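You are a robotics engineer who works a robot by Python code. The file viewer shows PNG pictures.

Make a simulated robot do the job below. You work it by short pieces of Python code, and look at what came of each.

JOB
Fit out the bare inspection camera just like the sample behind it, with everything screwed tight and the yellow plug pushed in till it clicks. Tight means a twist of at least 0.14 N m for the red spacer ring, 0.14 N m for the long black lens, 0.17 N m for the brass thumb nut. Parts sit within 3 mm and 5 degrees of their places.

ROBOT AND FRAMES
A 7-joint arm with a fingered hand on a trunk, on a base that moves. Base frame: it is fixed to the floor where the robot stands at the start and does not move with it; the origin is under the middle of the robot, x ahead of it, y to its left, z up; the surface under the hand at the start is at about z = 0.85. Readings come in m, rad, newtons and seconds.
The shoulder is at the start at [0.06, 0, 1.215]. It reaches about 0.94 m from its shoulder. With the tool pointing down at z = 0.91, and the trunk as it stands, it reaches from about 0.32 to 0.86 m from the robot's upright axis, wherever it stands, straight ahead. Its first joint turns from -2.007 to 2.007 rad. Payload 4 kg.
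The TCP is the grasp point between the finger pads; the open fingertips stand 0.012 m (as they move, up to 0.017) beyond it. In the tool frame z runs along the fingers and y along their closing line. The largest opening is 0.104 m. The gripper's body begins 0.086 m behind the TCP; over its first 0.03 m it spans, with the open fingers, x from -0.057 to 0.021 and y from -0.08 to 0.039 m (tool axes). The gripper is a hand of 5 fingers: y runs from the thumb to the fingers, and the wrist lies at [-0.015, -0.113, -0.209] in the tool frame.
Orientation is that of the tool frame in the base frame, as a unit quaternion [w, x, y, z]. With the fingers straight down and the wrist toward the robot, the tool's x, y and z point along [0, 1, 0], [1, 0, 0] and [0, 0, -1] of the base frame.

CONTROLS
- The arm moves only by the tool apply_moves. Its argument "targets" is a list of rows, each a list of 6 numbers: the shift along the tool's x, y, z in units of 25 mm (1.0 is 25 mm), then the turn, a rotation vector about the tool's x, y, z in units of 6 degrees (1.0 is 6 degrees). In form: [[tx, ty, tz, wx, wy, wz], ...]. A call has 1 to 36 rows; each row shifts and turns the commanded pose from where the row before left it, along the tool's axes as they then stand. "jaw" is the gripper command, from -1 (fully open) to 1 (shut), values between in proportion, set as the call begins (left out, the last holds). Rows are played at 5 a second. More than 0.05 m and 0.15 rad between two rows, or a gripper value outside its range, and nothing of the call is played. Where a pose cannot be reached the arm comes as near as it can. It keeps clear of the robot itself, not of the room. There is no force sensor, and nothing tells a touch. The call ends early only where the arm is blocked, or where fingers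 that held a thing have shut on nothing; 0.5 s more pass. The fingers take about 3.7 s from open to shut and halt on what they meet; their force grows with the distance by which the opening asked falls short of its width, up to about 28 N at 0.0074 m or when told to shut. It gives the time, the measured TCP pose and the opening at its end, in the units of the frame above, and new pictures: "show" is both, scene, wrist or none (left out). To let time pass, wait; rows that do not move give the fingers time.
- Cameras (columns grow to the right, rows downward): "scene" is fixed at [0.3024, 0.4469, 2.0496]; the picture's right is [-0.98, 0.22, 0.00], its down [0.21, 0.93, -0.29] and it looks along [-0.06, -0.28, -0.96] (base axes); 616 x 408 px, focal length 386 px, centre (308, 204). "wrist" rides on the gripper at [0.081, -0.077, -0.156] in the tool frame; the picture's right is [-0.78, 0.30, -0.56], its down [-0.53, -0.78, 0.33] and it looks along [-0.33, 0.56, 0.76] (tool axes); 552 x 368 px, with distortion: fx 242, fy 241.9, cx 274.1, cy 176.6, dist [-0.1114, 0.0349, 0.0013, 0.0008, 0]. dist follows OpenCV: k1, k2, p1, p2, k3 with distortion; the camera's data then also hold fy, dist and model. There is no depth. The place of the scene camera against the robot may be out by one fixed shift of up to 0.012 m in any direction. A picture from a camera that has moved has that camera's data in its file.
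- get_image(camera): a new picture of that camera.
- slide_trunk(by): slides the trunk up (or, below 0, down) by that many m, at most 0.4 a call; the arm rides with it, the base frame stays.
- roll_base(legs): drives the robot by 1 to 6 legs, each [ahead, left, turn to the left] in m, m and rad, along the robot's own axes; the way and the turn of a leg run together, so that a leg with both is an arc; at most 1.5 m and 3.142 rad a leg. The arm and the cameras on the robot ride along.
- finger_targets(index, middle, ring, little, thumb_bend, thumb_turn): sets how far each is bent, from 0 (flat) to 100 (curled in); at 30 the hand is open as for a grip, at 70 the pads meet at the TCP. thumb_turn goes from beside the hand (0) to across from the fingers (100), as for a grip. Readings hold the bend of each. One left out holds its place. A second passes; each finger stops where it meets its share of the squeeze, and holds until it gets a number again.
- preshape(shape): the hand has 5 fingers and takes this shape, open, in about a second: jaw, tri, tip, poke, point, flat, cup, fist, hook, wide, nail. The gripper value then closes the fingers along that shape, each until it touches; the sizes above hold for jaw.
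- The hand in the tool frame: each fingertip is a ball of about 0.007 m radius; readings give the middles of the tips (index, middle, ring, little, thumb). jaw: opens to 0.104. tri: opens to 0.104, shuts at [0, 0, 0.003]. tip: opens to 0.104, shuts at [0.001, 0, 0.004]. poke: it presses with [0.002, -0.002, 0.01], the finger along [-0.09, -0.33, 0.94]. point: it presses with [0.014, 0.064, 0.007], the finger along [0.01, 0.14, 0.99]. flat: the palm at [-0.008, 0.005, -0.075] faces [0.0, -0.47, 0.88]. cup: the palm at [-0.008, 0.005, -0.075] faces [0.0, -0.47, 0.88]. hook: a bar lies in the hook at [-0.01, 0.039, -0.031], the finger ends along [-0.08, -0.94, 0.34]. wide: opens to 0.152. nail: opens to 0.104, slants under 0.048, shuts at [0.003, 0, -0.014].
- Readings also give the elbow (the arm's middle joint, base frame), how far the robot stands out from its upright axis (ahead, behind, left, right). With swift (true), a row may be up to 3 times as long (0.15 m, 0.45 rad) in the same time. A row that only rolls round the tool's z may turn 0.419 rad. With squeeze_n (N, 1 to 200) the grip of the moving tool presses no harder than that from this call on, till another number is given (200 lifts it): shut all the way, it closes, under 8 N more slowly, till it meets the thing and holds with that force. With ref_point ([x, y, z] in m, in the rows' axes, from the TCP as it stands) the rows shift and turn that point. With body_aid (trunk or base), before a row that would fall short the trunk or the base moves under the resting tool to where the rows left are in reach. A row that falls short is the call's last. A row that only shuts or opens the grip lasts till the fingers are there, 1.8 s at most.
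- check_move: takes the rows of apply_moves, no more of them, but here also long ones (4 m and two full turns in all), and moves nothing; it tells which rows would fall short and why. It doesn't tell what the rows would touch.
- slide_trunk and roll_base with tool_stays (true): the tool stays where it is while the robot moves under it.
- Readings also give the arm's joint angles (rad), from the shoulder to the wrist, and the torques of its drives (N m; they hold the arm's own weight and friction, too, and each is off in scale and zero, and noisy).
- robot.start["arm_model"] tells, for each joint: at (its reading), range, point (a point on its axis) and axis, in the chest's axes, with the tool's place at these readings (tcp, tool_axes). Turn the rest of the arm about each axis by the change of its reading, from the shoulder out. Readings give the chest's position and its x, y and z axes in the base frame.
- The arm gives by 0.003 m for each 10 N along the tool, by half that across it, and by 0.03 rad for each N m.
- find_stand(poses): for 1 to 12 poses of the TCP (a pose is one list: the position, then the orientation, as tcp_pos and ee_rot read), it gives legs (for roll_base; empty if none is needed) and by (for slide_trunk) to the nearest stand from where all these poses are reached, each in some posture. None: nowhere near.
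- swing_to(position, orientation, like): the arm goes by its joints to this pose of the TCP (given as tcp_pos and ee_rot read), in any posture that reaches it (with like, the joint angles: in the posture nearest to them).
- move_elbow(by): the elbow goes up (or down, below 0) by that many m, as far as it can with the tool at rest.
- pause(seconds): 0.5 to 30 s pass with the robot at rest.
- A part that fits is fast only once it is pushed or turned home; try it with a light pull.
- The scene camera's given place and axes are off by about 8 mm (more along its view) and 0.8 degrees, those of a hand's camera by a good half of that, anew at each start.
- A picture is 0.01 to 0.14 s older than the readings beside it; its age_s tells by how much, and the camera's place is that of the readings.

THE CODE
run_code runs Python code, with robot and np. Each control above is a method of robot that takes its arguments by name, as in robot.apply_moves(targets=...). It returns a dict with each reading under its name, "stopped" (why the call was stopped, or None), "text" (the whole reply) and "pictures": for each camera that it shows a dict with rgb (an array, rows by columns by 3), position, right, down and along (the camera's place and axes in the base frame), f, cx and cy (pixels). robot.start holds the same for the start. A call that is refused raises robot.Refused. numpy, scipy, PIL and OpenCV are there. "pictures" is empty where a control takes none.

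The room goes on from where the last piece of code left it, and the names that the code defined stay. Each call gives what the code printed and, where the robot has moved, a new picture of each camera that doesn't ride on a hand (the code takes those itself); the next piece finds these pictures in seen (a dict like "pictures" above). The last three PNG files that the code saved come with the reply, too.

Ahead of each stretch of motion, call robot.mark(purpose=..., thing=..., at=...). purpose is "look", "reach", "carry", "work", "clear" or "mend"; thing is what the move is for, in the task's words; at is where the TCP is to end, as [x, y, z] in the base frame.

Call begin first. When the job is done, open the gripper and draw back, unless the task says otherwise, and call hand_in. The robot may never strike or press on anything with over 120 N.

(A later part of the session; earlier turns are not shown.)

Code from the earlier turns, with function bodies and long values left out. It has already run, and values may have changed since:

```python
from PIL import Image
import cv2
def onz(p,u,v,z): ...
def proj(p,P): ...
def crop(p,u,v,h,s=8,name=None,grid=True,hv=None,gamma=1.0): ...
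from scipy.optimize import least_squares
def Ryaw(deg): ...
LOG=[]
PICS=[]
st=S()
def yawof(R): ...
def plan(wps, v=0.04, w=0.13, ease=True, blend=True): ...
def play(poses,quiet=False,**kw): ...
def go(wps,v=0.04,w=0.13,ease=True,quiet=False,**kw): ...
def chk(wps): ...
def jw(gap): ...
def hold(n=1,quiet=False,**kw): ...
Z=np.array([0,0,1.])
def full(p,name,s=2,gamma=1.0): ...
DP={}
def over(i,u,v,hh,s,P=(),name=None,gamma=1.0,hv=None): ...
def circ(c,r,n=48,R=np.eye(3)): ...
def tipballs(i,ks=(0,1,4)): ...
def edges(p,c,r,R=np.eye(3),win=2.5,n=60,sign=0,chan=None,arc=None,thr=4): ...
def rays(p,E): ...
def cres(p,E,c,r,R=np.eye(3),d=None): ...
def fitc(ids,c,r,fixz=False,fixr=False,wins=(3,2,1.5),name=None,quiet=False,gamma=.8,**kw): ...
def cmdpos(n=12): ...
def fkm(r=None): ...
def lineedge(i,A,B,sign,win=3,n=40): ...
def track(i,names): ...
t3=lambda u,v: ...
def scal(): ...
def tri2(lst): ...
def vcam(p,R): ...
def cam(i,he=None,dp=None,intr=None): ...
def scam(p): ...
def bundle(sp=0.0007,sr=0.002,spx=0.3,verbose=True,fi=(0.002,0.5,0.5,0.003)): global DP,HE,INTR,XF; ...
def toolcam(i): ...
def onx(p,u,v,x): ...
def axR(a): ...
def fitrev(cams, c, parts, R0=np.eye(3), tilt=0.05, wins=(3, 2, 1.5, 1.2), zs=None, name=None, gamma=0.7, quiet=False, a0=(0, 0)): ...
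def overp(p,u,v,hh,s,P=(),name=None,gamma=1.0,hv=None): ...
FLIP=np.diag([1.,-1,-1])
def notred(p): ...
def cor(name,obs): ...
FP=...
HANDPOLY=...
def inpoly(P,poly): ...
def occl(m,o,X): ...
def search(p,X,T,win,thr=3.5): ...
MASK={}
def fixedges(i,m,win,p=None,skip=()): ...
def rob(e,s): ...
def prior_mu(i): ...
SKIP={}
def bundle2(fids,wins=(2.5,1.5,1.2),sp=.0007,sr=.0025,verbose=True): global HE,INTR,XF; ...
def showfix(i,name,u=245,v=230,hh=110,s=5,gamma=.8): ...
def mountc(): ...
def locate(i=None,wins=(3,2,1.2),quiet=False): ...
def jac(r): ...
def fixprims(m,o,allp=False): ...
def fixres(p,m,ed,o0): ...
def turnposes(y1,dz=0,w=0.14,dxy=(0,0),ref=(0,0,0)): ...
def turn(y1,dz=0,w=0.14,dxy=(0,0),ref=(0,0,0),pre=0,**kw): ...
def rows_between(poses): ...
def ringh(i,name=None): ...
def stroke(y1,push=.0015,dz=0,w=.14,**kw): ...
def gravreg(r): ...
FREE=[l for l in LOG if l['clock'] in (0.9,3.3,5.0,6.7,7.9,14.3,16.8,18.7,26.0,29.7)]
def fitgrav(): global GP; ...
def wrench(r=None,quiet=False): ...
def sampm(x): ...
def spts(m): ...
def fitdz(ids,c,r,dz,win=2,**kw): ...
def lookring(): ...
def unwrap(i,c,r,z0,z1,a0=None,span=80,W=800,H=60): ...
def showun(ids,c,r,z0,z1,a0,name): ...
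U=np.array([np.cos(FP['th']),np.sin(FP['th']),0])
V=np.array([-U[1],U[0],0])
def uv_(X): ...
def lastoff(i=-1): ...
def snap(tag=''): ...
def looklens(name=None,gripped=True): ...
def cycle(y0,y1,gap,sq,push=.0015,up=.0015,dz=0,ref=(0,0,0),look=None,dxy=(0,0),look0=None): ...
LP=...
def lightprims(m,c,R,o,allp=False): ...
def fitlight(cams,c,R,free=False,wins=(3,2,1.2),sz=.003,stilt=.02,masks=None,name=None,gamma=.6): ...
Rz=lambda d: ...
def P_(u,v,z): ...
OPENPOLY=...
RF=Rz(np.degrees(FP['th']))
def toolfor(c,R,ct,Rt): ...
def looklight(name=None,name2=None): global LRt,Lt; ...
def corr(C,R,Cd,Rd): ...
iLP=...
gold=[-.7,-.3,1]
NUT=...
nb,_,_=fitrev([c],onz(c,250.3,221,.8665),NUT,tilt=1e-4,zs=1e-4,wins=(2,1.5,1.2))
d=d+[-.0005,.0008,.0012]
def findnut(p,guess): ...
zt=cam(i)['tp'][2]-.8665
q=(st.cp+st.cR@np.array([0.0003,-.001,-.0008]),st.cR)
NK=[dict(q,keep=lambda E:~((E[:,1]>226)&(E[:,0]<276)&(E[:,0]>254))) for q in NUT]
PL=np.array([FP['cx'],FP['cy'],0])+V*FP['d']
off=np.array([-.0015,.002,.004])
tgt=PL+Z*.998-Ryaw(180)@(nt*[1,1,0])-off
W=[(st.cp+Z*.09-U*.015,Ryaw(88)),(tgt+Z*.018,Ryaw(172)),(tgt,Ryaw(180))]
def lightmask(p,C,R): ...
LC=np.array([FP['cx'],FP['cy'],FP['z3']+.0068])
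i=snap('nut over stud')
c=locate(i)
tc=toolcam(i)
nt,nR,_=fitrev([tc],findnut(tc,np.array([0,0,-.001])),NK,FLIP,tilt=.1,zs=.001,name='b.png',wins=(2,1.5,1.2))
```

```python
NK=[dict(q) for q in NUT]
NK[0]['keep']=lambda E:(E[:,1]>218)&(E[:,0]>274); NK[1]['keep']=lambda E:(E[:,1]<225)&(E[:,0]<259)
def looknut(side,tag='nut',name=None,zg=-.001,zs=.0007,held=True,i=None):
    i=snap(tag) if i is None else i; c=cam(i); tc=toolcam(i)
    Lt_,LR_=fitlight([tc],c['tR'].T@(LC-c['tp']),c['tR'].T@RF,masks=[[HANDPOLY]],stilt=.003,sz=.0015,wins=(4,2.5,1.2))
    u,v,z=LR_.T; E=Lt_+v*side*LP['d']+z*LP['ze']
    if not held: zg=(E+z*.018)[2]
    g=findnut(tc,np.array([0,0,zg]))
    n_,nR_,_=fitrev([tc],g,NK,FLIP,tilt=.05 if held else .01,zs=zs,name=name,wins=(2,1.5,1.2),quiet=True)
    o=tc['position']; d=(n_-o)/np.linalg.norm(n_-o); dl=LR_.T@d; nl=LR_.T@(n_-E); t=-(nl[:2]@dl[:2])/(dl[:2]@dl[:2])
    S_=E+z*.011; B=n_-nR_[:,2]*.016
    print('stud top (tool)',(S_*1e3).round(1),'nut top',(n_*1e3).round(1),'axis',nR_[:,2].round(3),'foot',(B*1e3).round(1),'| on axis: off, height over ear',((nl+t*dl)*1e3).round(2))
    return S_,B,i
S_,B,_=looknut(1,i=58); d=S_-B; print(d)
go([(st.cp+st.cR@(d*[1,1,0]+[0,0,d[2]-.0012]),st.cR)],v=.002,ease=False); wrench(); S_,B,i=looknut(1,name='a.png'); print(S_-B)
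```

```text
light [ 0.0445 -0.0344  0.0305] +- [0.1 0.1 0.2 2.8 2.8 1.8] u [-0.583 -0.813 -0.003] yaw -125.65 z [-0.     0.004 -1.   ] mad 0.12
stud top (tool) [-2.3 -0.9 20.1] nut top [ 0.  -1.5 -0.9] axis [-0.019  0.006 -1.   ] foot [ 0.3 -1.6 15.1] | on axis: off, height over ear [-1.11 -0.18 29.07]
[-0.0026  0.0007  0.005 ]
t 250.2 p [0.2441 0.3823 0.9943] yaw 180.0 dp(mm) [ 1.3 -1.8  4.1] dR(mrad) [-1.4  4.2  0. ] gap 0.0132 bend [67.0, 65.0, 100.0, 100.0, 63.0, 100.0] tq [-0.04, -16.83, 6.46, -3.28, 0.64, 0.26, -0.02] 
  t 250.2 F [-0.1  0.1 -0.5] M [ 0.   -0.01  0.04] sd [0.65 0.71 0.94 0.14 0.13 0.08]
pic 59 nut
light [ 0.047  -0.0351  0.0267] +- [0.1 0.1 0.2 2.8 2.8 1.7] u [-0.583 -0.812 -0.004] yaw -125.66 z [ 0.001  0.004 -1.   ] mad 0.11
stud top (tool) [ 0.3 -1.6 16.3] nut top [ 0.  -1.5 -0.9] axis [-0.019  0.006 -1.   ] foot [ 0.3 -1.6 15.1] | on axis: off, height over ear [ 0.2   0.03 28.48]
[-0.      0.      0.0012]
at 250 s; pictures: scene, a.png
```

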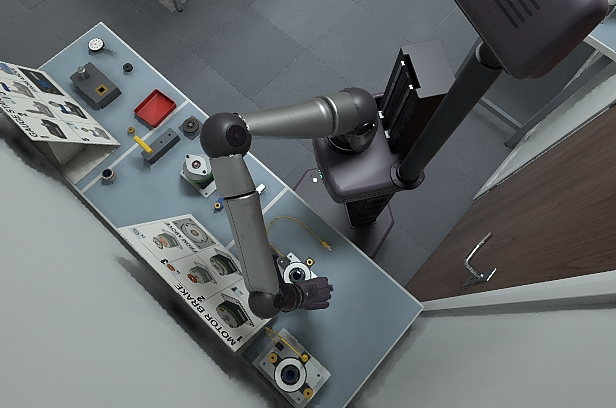

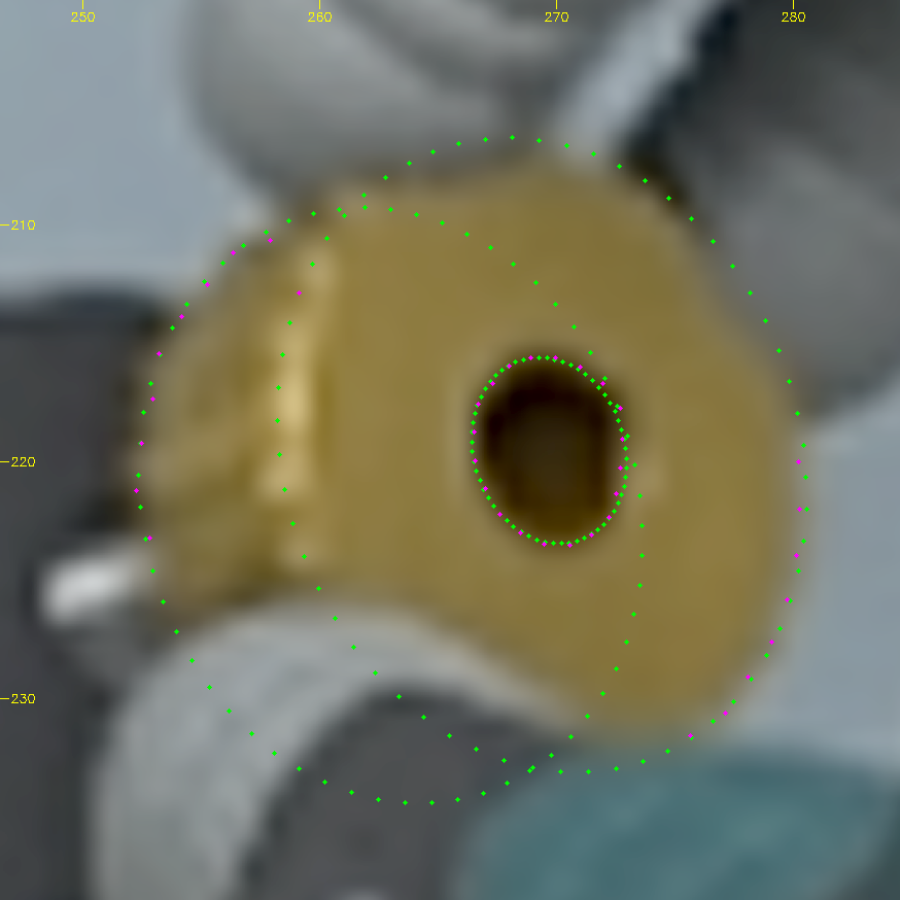

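```python
robot.mark(purpose='work',thing='brass thumb nut',at=list(PL+Z*.983))
go([(st.cp-Z*.004,st.cR)],v=.0015,ease=False); w_=wrench(); S_,B,i=looknut(1,name='a.png')
if w_[2]>-2.5 and (S_-B)[2]<-.002:
    go([(st.cp-Z*.004,st.cR)],v=.0015,ease=False); w_=wrench(); S_,B,i=looknut(1,name='a.png')
```

```text
t 251.2 p [0.2421 0.3832 0.9925] yaw 180.0 dp(mm) [-0.7 -0.9  6.3] dR(mrad) [0.  5.7 0. ] gap 0.0133 bend [67.0, 65.0, 100.0, 100.0, 63.0, 100.0] tq [-0.18, -15.69, 4.95, -3.16, 0.22, 0.33, -0.04] 
  t 251.2 F [ 0.1 -0.5 -4.1] M [-0.05  0.02  0.09] sd [0.65 0.71 0.94 0.14 0.13 0.08]
pic 60 nut
light [ 0.0469 -0.0361  0.0251] +- [0.1 0.1 0.2 2.8 2.8 1.7] u [-0.583 -0.812 -0.003] yaw -125.68 z [-0.     0.004 -1.   ] mad 0.12
stud top (tool) [ 0.2 -2.6 14.8] nut top [-0.5 -1.2 -1. ] axis [-0.015  0.02  -1.   ] foot [-0.3 -1.5 15. ] | on axis: off, height over ear [-0.39 -0.06 28.87]
at 251 s; pictures: scene, a.png
```

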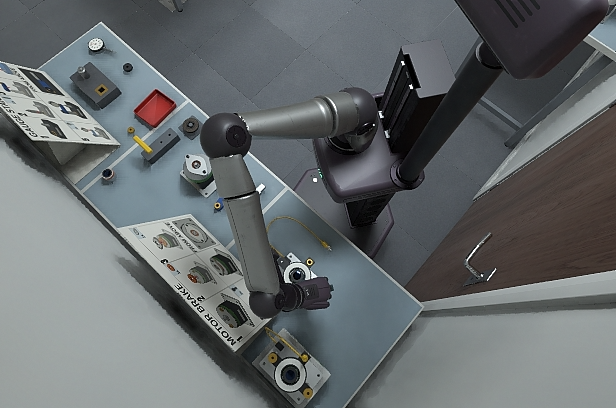

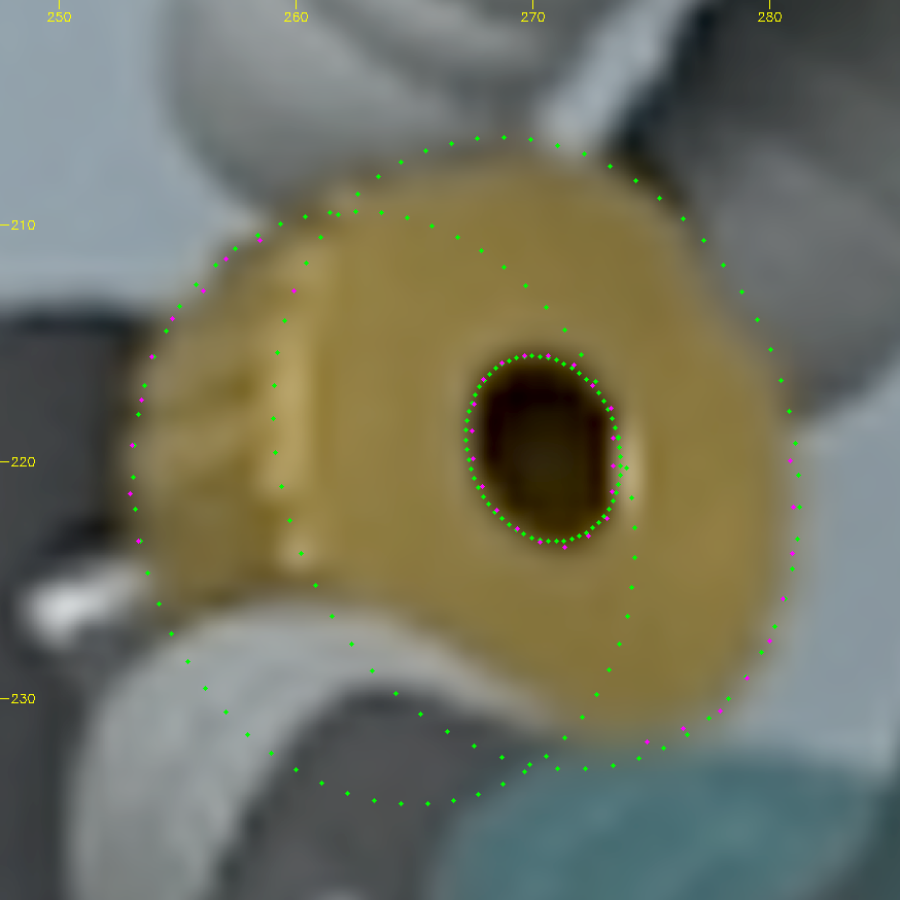

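```python
print('cmd offset',((cmdpos(8)-st.cp)*1e3).round(1), st.cp, PL)
REF=(-.0002,-.0015,0); cen=st.cp+st.cR@np.array(REF); want=PL+[-.0004,-.0005,0]-np.array([-.0012,0,0]); dxy=(want-cen)[:2]; print(dxy)
turn(-30,dz=-.0005,w=.14,ref=REF,dxy=dxy); wrench(); S_,B,i=looknut(1,name='a.png',zg=-.002); full(PICS[i],'b.png',gamma=.7);
```

```text
cmd offset [-0.3 -0.9  4.1] [0.2428 0.3841 0.9862] [0.2442 0.3834 0.    ]
[ 0.0007 -0.0014]
t 257.4 p [0.2449 0.3808 0.9907] yaw -29.9 dp(mm) [-1.5 -1.5  5. ] dR(mrad) [5.2 3.  1.8] gap 0.0133 bend [67.0, 66.0, 100.0, 100.0, 63.0, 100.0] tq [0.75, -14.63, 0.77, -3.15, -0.01, -1.53, -0.09] 
  t 257.4 F [-0.5 -3.9  0. ] M [-0.04  0.   -0.03] sd [0.68 0.71 0.98 0.14 0.13 0.08]
pic 61 nut
light [-0.0227  0.0513  0.0233] +- [ 0.5  0.8  1.3  3.   3.  11.2] u [0.911 0.412 0.   ] yaw 24.30 z [ 0.002 -0.005 -1.   ] mad 0.15
stud top (tool) [ 1.  -1.2 13.1] nut top [ 1.2 -2.5 -2. ] axis [-0.037 -0.002 -0.999] foot [ 1.8 -2.5 14. ] | on axis: off, height over ear [-0.7   0.27 24.62]
at 257 s; pictures: scene, a.png, b.png
```

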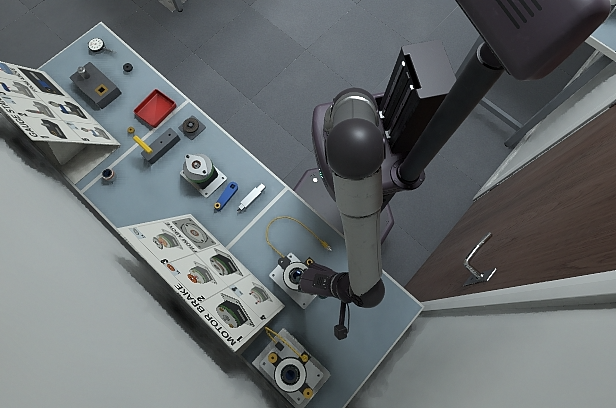

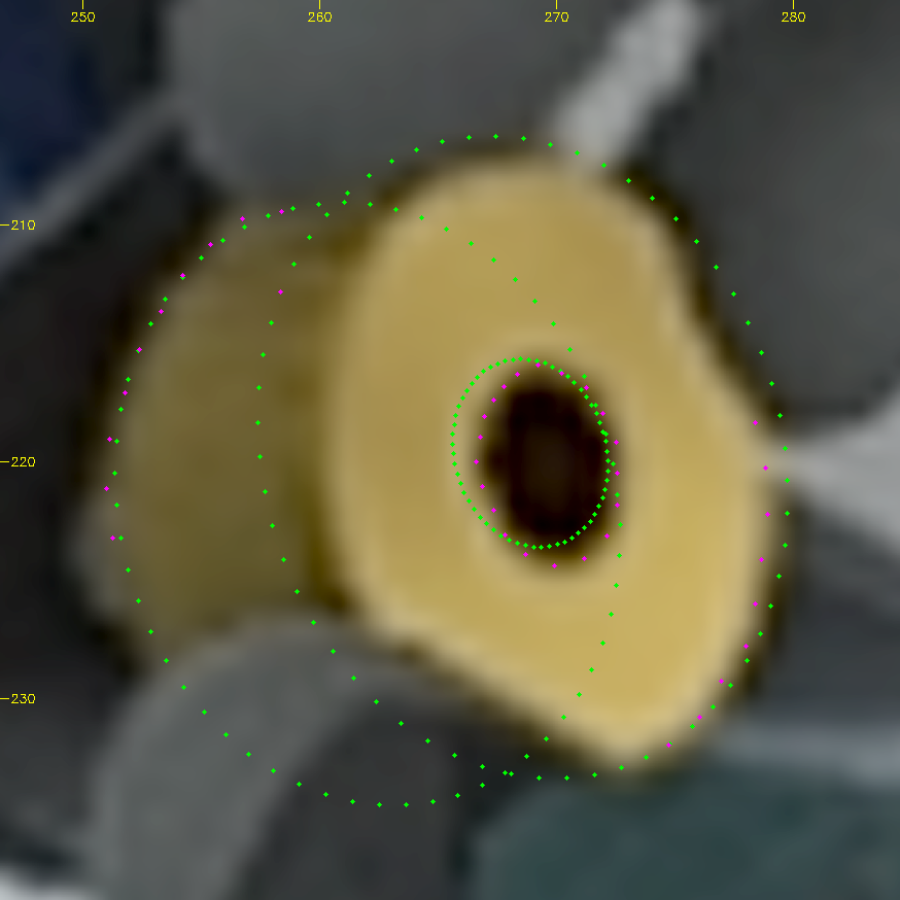

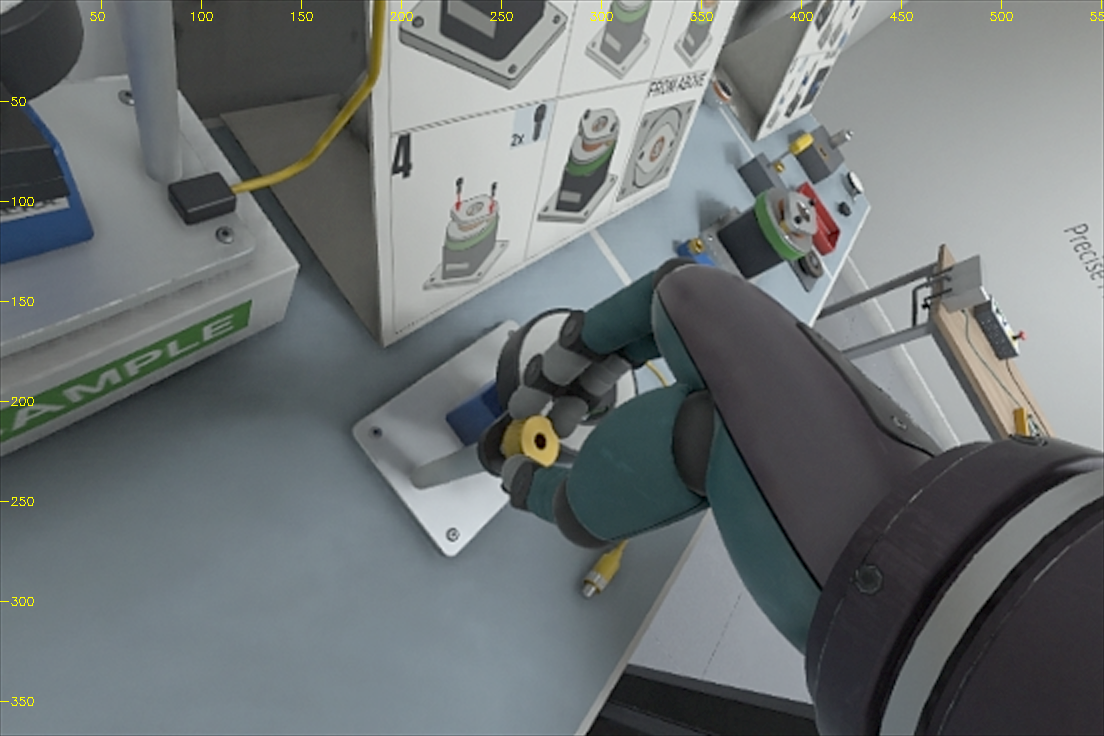

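```python
LC=np.array([.2773,.3361,.9674])
def locate2(i,wins=(3,2,1.2),masks=None,name=None):
    masks=masks or [HANDPOLY]; mu=prior_mu(i); x=mu.copy(); sig=np.array([.0007]*3+[.0025]*3); SKIP[i]=('mi','mo','sh','sL','sR','st'); MASK[i]=masks+lightmask(cam(i,dp=x),LC,RF)
    for win in wins:
        c=cam(i,dp=x); ed=fixedges(i,FP,win,c,SKIP[i]); pr=fixprims(FP,c['position'],True); Xs=[pr[n][0][e[2]] for n,e in ed.items()]; Es=[e[0] for e in ed.values()]; Ns=[e[1] for e in ed.values()]
        for n,(X,T) in lightprims(LP,LC,RF,c['position'])[0].items():
            if n[0]=='h': continue
            E,N,ok=search(c,X,T,win)
            for poly in masks: ok&=~inpoly(E,poly)
            Xs.append(X[ok]);Es.append(E[ok]);Ns.append(N[ok])
        X,E,N=map(np.vstack,(Xs,Es,Ns))
        s=least_squares(lambda y:np.r_[rob(np.sum((proj(cam(i,dp=y),X)-E)*N,1),win/3)/.6,(y-mu)/sig],x,x_scale=1e-3); x=s.x
    DP[i]=x; c=cam(i); print('loc',i,c['tp'],'-cmd',((c['tp']-PICS[i]['cp'])*1e3).round(1),'yaw %.2f'%yawof(c['tR']),'n',len(X),'mad %.2f'%(np.median(abs(s.fun[:-6]))*.6))
    if name: overp(c,250,215,110,5,[X,c['position']+rays(c,E)],name,.7)
    return c
def looknut(P,name=None,zg=None,zs=.001,i=None,tilt=.15):
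    i=snap('nut') if i is None else i; c=locate2(i); tc=toolcam(i); E=c['tR'].T@(P+Z*(LC[2]-.0005)-c['tp']); z=c['tR'].T@Z
    g=findnut(tc,np.array([0,0,-.002 if zg is None else zg]))
    n_,nR_,_=fitrev([tc],g,NK,FLIP,tilt=tilt,zs=zs,name=name,wins=(2,1.5,1.2),quiet=True)
    o=tc['position']; d=(n_-o)/np.linalg.norm(n_-o); dl=c['tR']@d; nl=c['tR']@(n_-E); t=-(nl[:2]@dl[:2])/(dl[:2]@dl[:2])
    print('  stud top (tool)',((E+z*.011)*1e3).round(1),'nut top',(n_*1e3).round(1),'world off',(nl*1e3).round(1),'axis(w)',(c['tR']@nR_[:,2]).round(3),'| on axis',((nl+t*dl)*1e3).round(2)); return nl+t*dl
NK.append(dict(dz=-.0003,r=.0102,sign=-1,chan=[.6,.4,0],arc=('near',.6),n=40,thr=12))
for k in (58,59,60,61): looknut(PL,i=k,name='a.png')
```

```text
loc 58 [0.243  0.3806 0.9979] -cmd [-0.4 -0.9  3.9] yaw 179.97 n 164 mad 0.13
  stud top (tool) [-2.8 -1.2 20. ] nut top [ 0.5 -1.9 -1.7] world off [ 0.8 -3.3 32.7] axis(w) [ 0.024 -0.008  1.   ] | on axis [-1.25 -1.26 28.76]
loc 59 [0.2424 0.3832 0.9941] -cmd [-0.4 -0.9  3.9] yaw 179.90 n 168 mad 0.13
  stud top (tool) [-0.2 -1.9 16.1] nut top [ 0.5 -1.9 -1.8] world off [ 0.1 -0.7 28.9] axis(w) [ 0.017 -0.001  1.   ] | on axis [-0.27 -0.27 28.09]
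loc 60 [0.2413 0.3832 0.9925] -cmd [-1.5 -0.9  6.3] yaw 179.93 n 166 mad 0.13
  stud top (tool) [-0.3 -2.9 14.6] nut top [-0.1 -1.5 -1.8] world off [-1.3 -0.1 27.4] axis(w) [-0.074  0.03   0.997] | on axis [-0.71 -0.71 28.63]
loc 61 [0.2442 0.3811 0.9905] -cmd [-2.1 -1.2  4.9] yaw -29.93 n 80 mad 0.14
  stud top (tool) [ 1.9 -1.1 12.7] nut top [ 0.3 -2.5 -2. ] world off [-2.  -0.8 25.6] axis(w) [-0.058 -0.234  0.97 ] | on axis [-2.01 -0.52 26.  ]
at 257 s; pictures: a.png
```

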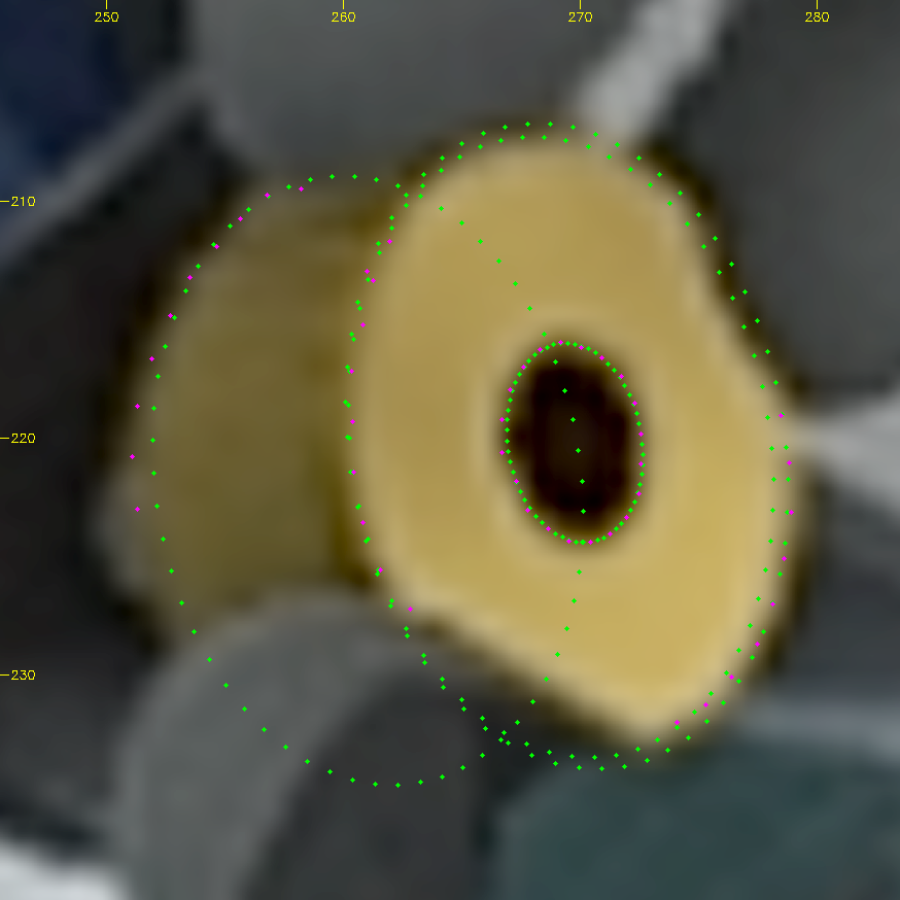

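```python
def studpts(P): return np.vstack([circ(P+Z*z,.003,16) for z in (LC[2]-.0005,FP['z4'])])
Image.fromarray(np.hstack([over(k,260,222,24,18,[studpts(PL)],gamma=.55) for k in (60,61)])).save('a.png')
locate2(61,name='b.png'); print(LOG[-2]['fingertips'],LOG[-1]['fingertips'])
```

```text
loc 61 [0.2442 0.3811 0.9905] -cmd [-2.1 -1.2  4.9] yaw -29.93 n 80 mad 0.14
[[0.0079, 0.0117, 0.0042], [-0.009, 0.0135, 0.0039], [-0.0253, -0.0037, -0.0658], [-0.0367, -0.0064, -0.0712], [-0.0004, -0.0159, 0.003]] [[0.0094, 0.0106, 0.004], [-0.009, 0.0135, 0.0039], [-0.0253, -0.0037, -0.0658], [-0.0367, -0.0064, -0.0712], [0.0001, -0.0167, 0.0028]]
at 257 s; pictures: a.png, b.png
```

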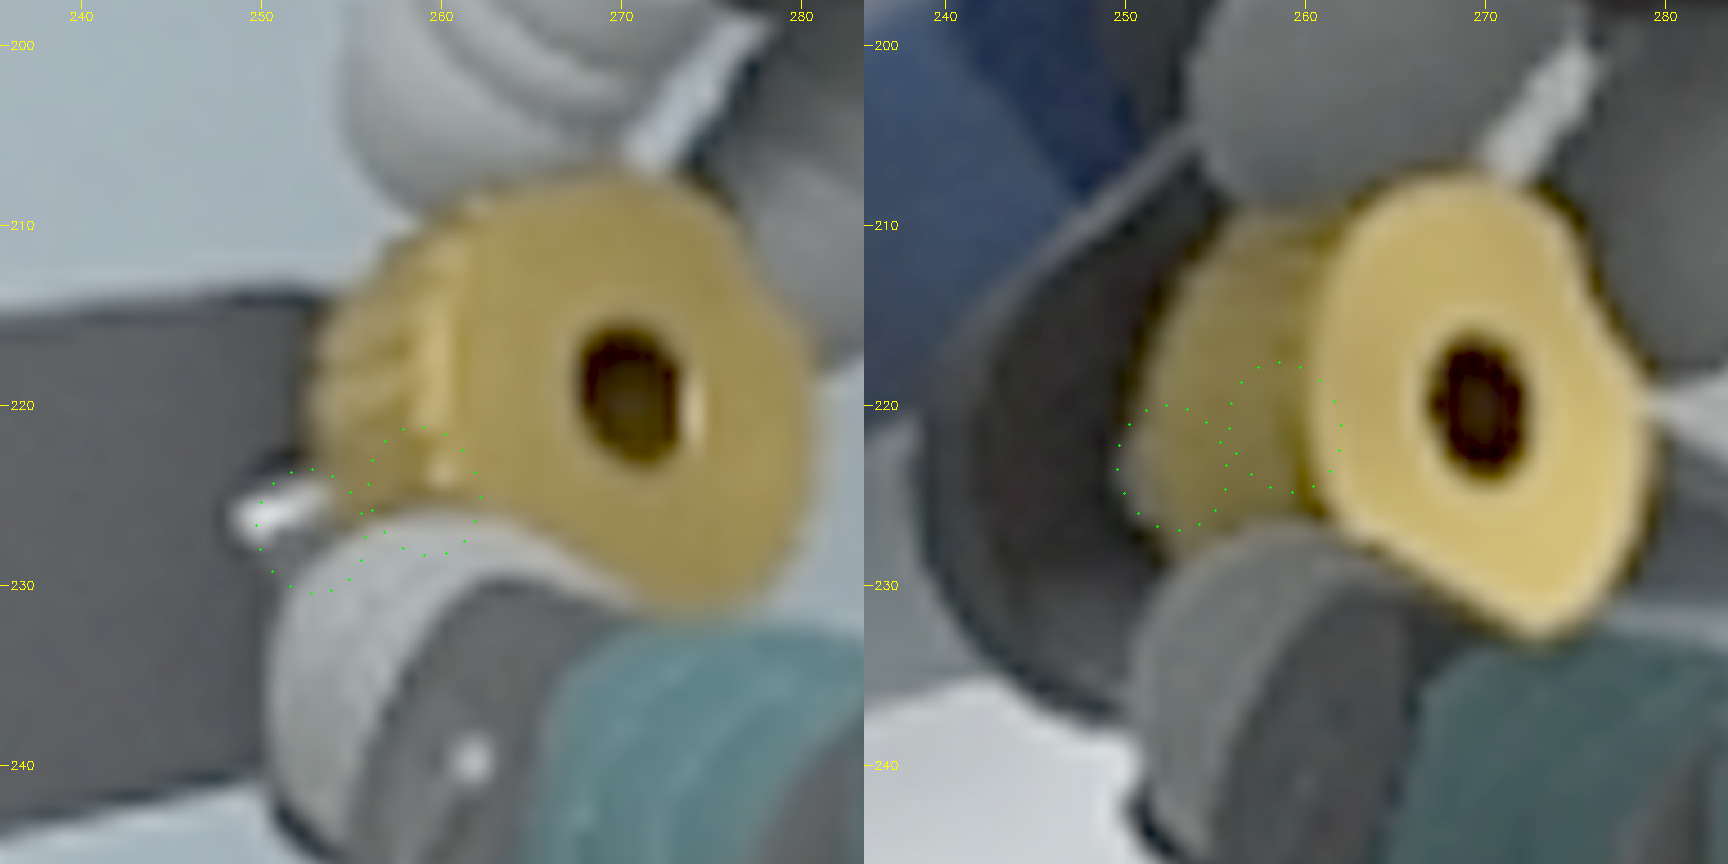

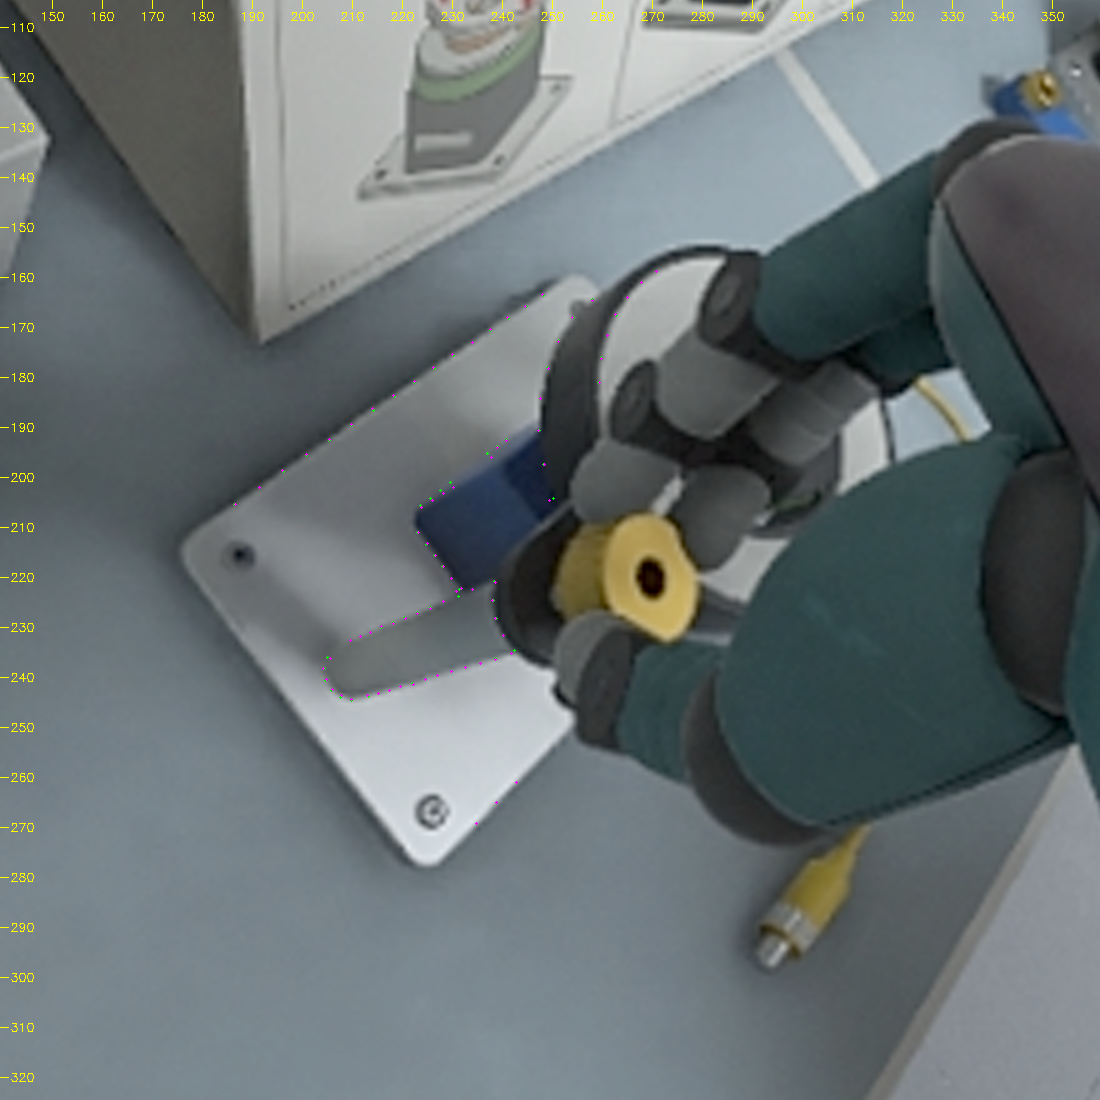

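```python
robot.mark(purpose='mend',thing='brass thumb nut',at=list(st.cp+[.0012,.0022,0]))
go([(st.cp+[.0014,.0024,0],st.cR)],v=.0012,ease=False); wrench(); looknut(PL,name='a.png')
```

```text
t 258.2 p [0.246  0.3835 0.991 ] yaw -30.0 dp(mm) [-1.8 -1.2  5.3] dR(mrad) [1.5 5.5 0. ] gap 0.0133 bend [67.0, 66.0, 100.0, 100.0, 63.0, 100.0] tq [0.57, -15.73, 1.23, -3.8, -0.32, -1.09, -0.1] 
  t 258.2 F [-0.3 -2.   0.6] M [0.02 0.03 0.08] sd [0.68 0.71 0.98 0.14 0.13 0.08]
pic 62 nut
loc 62 [0.2446 0.3824 0.9906] -cmd [-3.1 -2.4  5. ] yaw -30.09 n 76 mad 0.13
  stud top (tool) [ 0.7 -0.8 12.7] nut top [ 0.2 -2.3 -2.1] world off [-1.4  0.3 25.8] axis(w) [-0.047 -0.184  0.982] | on axis [-1.29 -0.32 24.94]
at 258 s; pictures: scene, a.png
```

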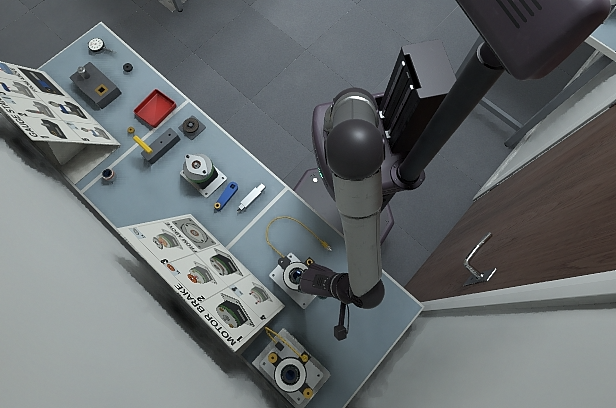

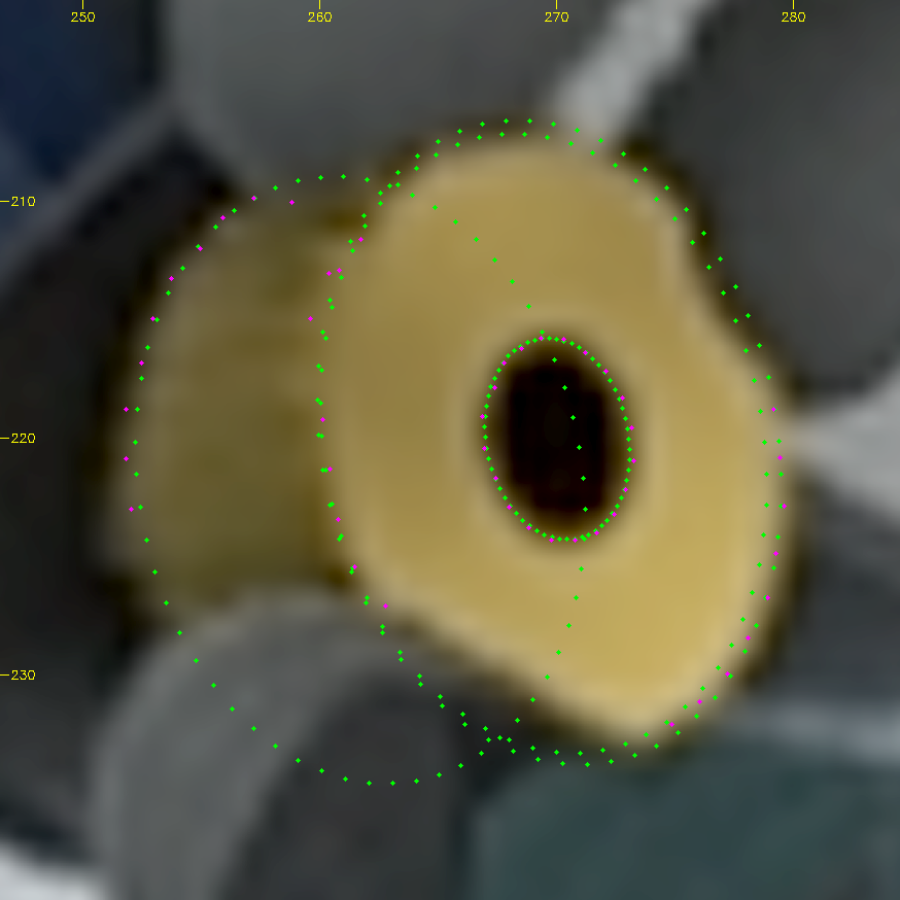

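```python
for L_ in (NUT,NK):
    for q in L_: q['r']*=1.022; q['dz']*=1.022
go([(st.cp+[.0014,.0021,0],st.cR)],v=.0012,ease=False); wrench(); looknut(PL,name='a.png',zg=.0015)
```

```text
t 259.8 p [0.247  0.3869 0.9906] yaw -30.0 dp(mm) [-2.2  0.1  4.9] dR(mrad) [0.7 2.7 0. ] gap 0.013 bend [68.0, 66.0, 100.0, 100.0, 63.0, 100.0] tq [0.68, -16.53, 0.69, -4.74, -0.66, -0.67, -0.01] 
  t 259.8 F [1.1 0.  0.2] M [0.05 0.07 0.08] sd [0.68 0.71 0.98 0.14 0.13 0.08]
pic 63 nut
loc 63 [0.2462 0.3849 0.9909] -cmd [-3.  -1.9  5.2] yaw -29.96 n 72 mad 0.14
  stud top (tool) [-2.3 -0.9 13. ] nut top [-2.  -0.5  1.5] world off [ 0.6  0.  22.5] axis(w) [-0.026 -0.106  0.994] | on axis [ 0.55  0.14 22.67]
at 260 s; pictures: scene, a.png
```

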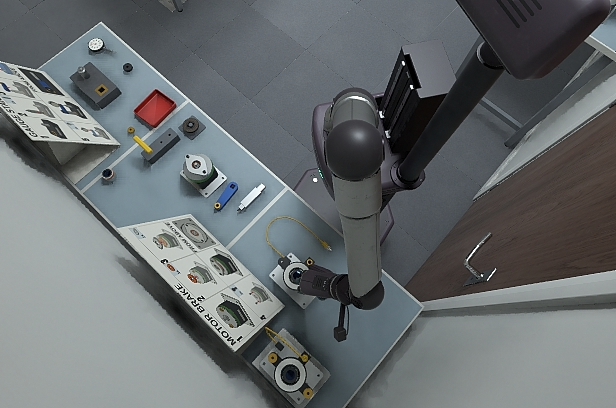

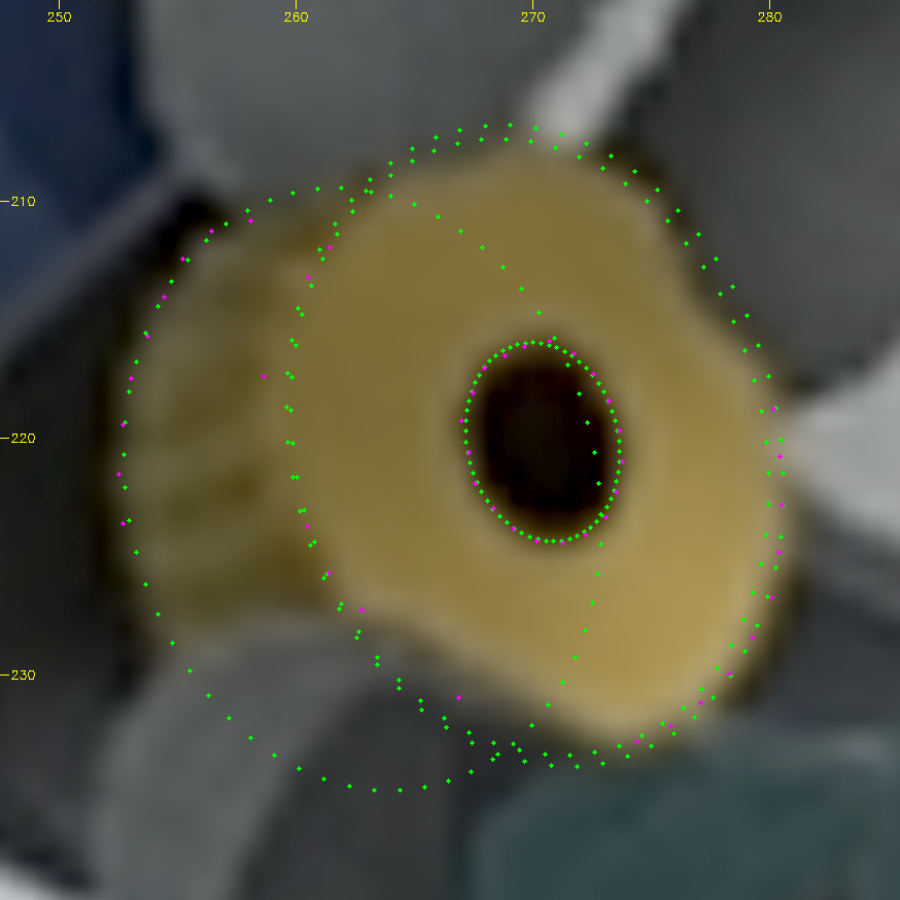

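```python
robot.mark(purpose='work',thing='brass thumb nut',at=list(PL+Z*.983))
go([(st.cp+[0,.0003,-.003],st.cR)],v=.0012,ease=False); wrench(); looknut(PL,name='a.png',zg=.0015)
```

```text
t 260.7 p [0.2472 0.3863 0.9881] yaw -30.0 dp(mm) [-2.  -0.8  5.4] dR(mrad) [0.7 2.7 0. ] gap 0.0132 bend [69.0, 66.0, 100.0, 100.0, 63.0, 100.0] tq [0.12, -16.51, 0.22, -5.16, -1.08, -0.61, 0.18] 
  t 260.7 F [ 2.3  1.4 -0.3] M [ 0.06 -0.13  0.01] sd [0.68 0.71 0.98 0.14 0.13 0.08]
pic 64 nut
loc 64 [0.2464 0.3856 0.9879] -cmd [-2.8 -1.6  5.2] yaw -29.91 n 67 mad 0.13
  stud top (tool) [-3.  -0.8 10. ] nut top [-2.3 -1.3  1.5] world off [-0.1  0.8 19.5] axis(w) [-0.012 -0.056  0.998] | on axis [ 0.09  0.02 18.38]
at 261 s; pictures: scene, a.png
```

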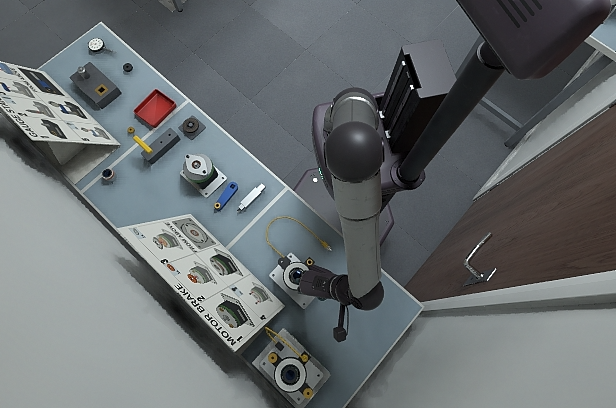

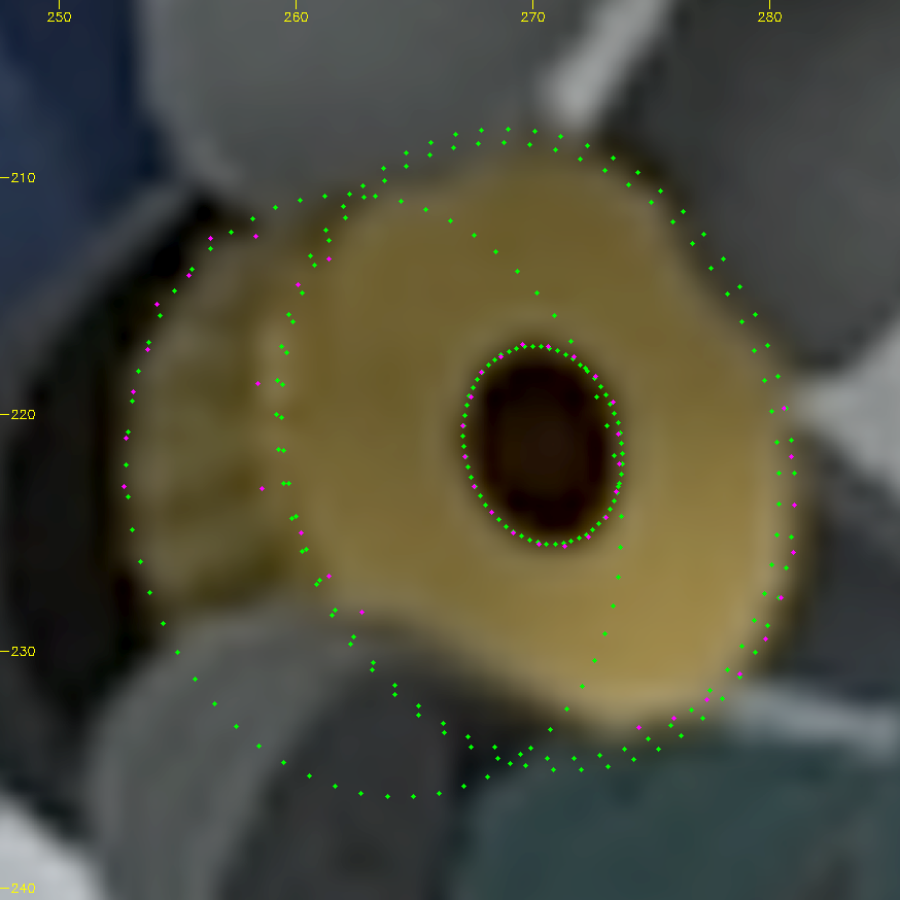

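```python
go([(st.cp+[-.0004,-.0003,-.0035],st.cR)],v=.0012,ease=False); wrench(); looknut(PL,name='a.png',zg=.002)
```

```text
t 261.6 p [0.2483 0.3866 0.9864] yaw -29.9 dp(mm) [-0.5 -0.2  7.2] dR(mrad) [0.7 2.7 1.8] gap 0.0132 bend [69.0, 66.0, 100.0, 100.0, 63.0, 100.0] tq [1.05, -14.26, -0.03, -4.77, -0.9, -0.05, 0.16] 
  t 261.6 F [ 3.8  2.1 -6.4] M [ 0.04 -0.03 -0.01] sd [0.68 0.71 0.98 0.14 0.13 0.08]
pic 65 nut
loc 65 [0.2467 0.3854 0.9863] -cmd [-2.  -1.5  7.1] yaw -29.91 n 66 mad 0.12
  stud top (tool) [-3.  -1.2  8.4] nut top [-3.1 -0.9  1.8] world off [ 0.3 -0.3 17.6] axis(w) [-0.023 -0.023  0.999] | on axis [ 0.2   0.05 18.04]
at 262 s; pictures: scene, a.png
```

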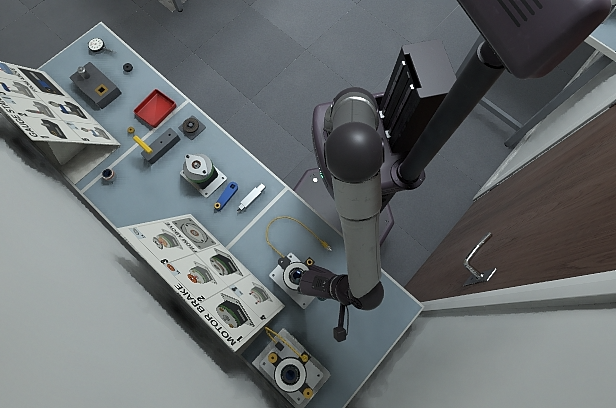

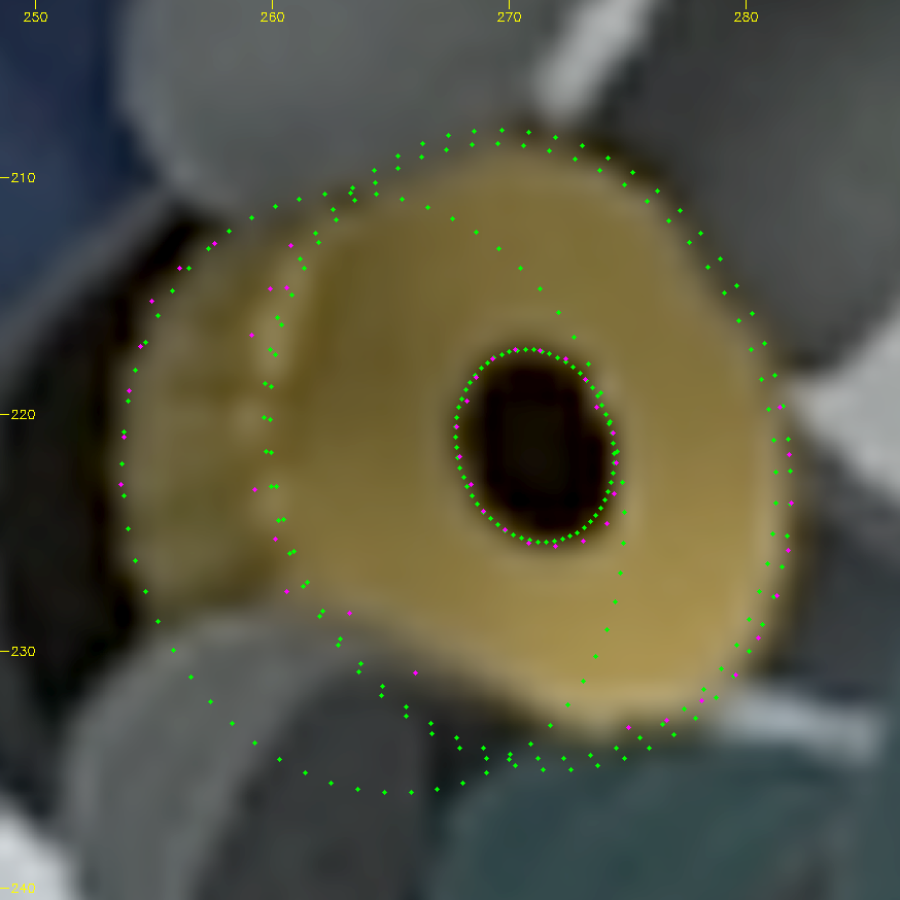

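```python
OFFT={-30:(-2.6,-1.6,5.1),75:(-1.1,-.6,4.6),180:(-.5,-.9,3.9)}
NREF=np.array([.0002,-.0008,0])
def cpose(P,y,z):
    ks=sorted(OFFT); o=np.array([np.interp(y,ks,[OFFT[k][j] for k in ks]) for j in range(3)])*1e-3; R=Ryaw(y); return P+Z*z-R@NREF-o,R
def sweep(P,y0,y1,z0,z1,w=.145,**kw):
    n=max(2,int(abs(y1-y0)//15)); st.y=y1
    return play(plan([cpose(P,y0+(y1-y0)*f,z0+(z1-z0)*f) for f in np.arange(1,n+1)/n],w=w,blend=False),**kw)
EAR=LC[2]-.0005
def nutcycle(P,y0,y1,h,sq,push=.0012,gap=.032,drop=.0006):
    hold(1,jaw=jw(gap),quiet=True); FREE.append(LOG[-1]); z=EAR+h-.001
    sweep(P,st.y,y0,z,z,w=.148,quiet=True); FREE.append(LOG[-1]); a=looknut(P,zg=-.001,zs=.003,tilt=.01)
    hold(1,jaw=1,squeeze_n=sq,quiet=True); t0=np.array(st.r['fingertips'])
    sweep(P,y0,y1,z-push,z-push-drop); print('  tips',(t0[[0,1,4]]*1e3).round(1).tolist(),'moved',((np.array(st.r['fingertips'])-t0)[[0,1,4]]*1e3).round(1).tolist()); wrench()
    b=looknut(P,zg=-.001,zs=.003,tilt=.01)
    Image.fromarray(np.hstack([crop(PICS[k],264,220,28,14,gamma=.65) for k in (-2,-1)])).save('a.png'); return a[2],b[2]
nutcycle(PL,180,-30,.018,12,push=.0018)
```

```text
pic 66 nut
loc 66 [0.2431 0.3838 0.9844] -cmd [-0.8 -0.7  4.4] yaw -180.00 n 167 mad 0.12
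  stud top (tool) [ 0.4 -1.2  6.5] nut top [ 0.3 -1.  -0.6] world off [-0.1  0.1 18. ] axis(w) [0.006 0.001 1.   ] | on axis [-0.01 -0.01 18.26]
t 277.5 p [0.247  0.3817 0.9818] yaw -30.0 dp(mm) [-0.4 -2.7  5.4] dR(mrad) [-2.7  0.7  0. ] gap 0.0102 bend [68.0, 69.0, 100.0, 100.0, 62.0, 100.0] tq [-1.06, -14.63, 2.7, -5.48, -0.13, 0.65, 0.04] 
  tips [[8.2, 10.0, 4.1], [-9.1, 9.3, 4.5], [0.1, -19.1, 3.3]] moved [[0.9, -0.6, -0.6], [2.2, -0.7, -0.4], [0.0, 0.0, 0.0]]
  t 277.5 F [-1.9  3.9 -4.8] M [-0.01  0.03 -0.05] sd [0.68 0.7  0.98 0.14 0.13 0.08]
pic 67 nut
loc 67 [0.2464 0.381  0.9817] -cmd [-0.9 -3.4  5.3] yaw -29.93 n 67 mad 0.11
  stud top (tool) [ 1.  -3.1  3.8] nut top [ 1.1 -3.3 -2.8] world off [-0.   0.2 17.6] axis(w) [0.002 0.002 1.   ] | on axis [ 0.04  0.01 17.25]
at 278 s; pictures: scene, a.png
```

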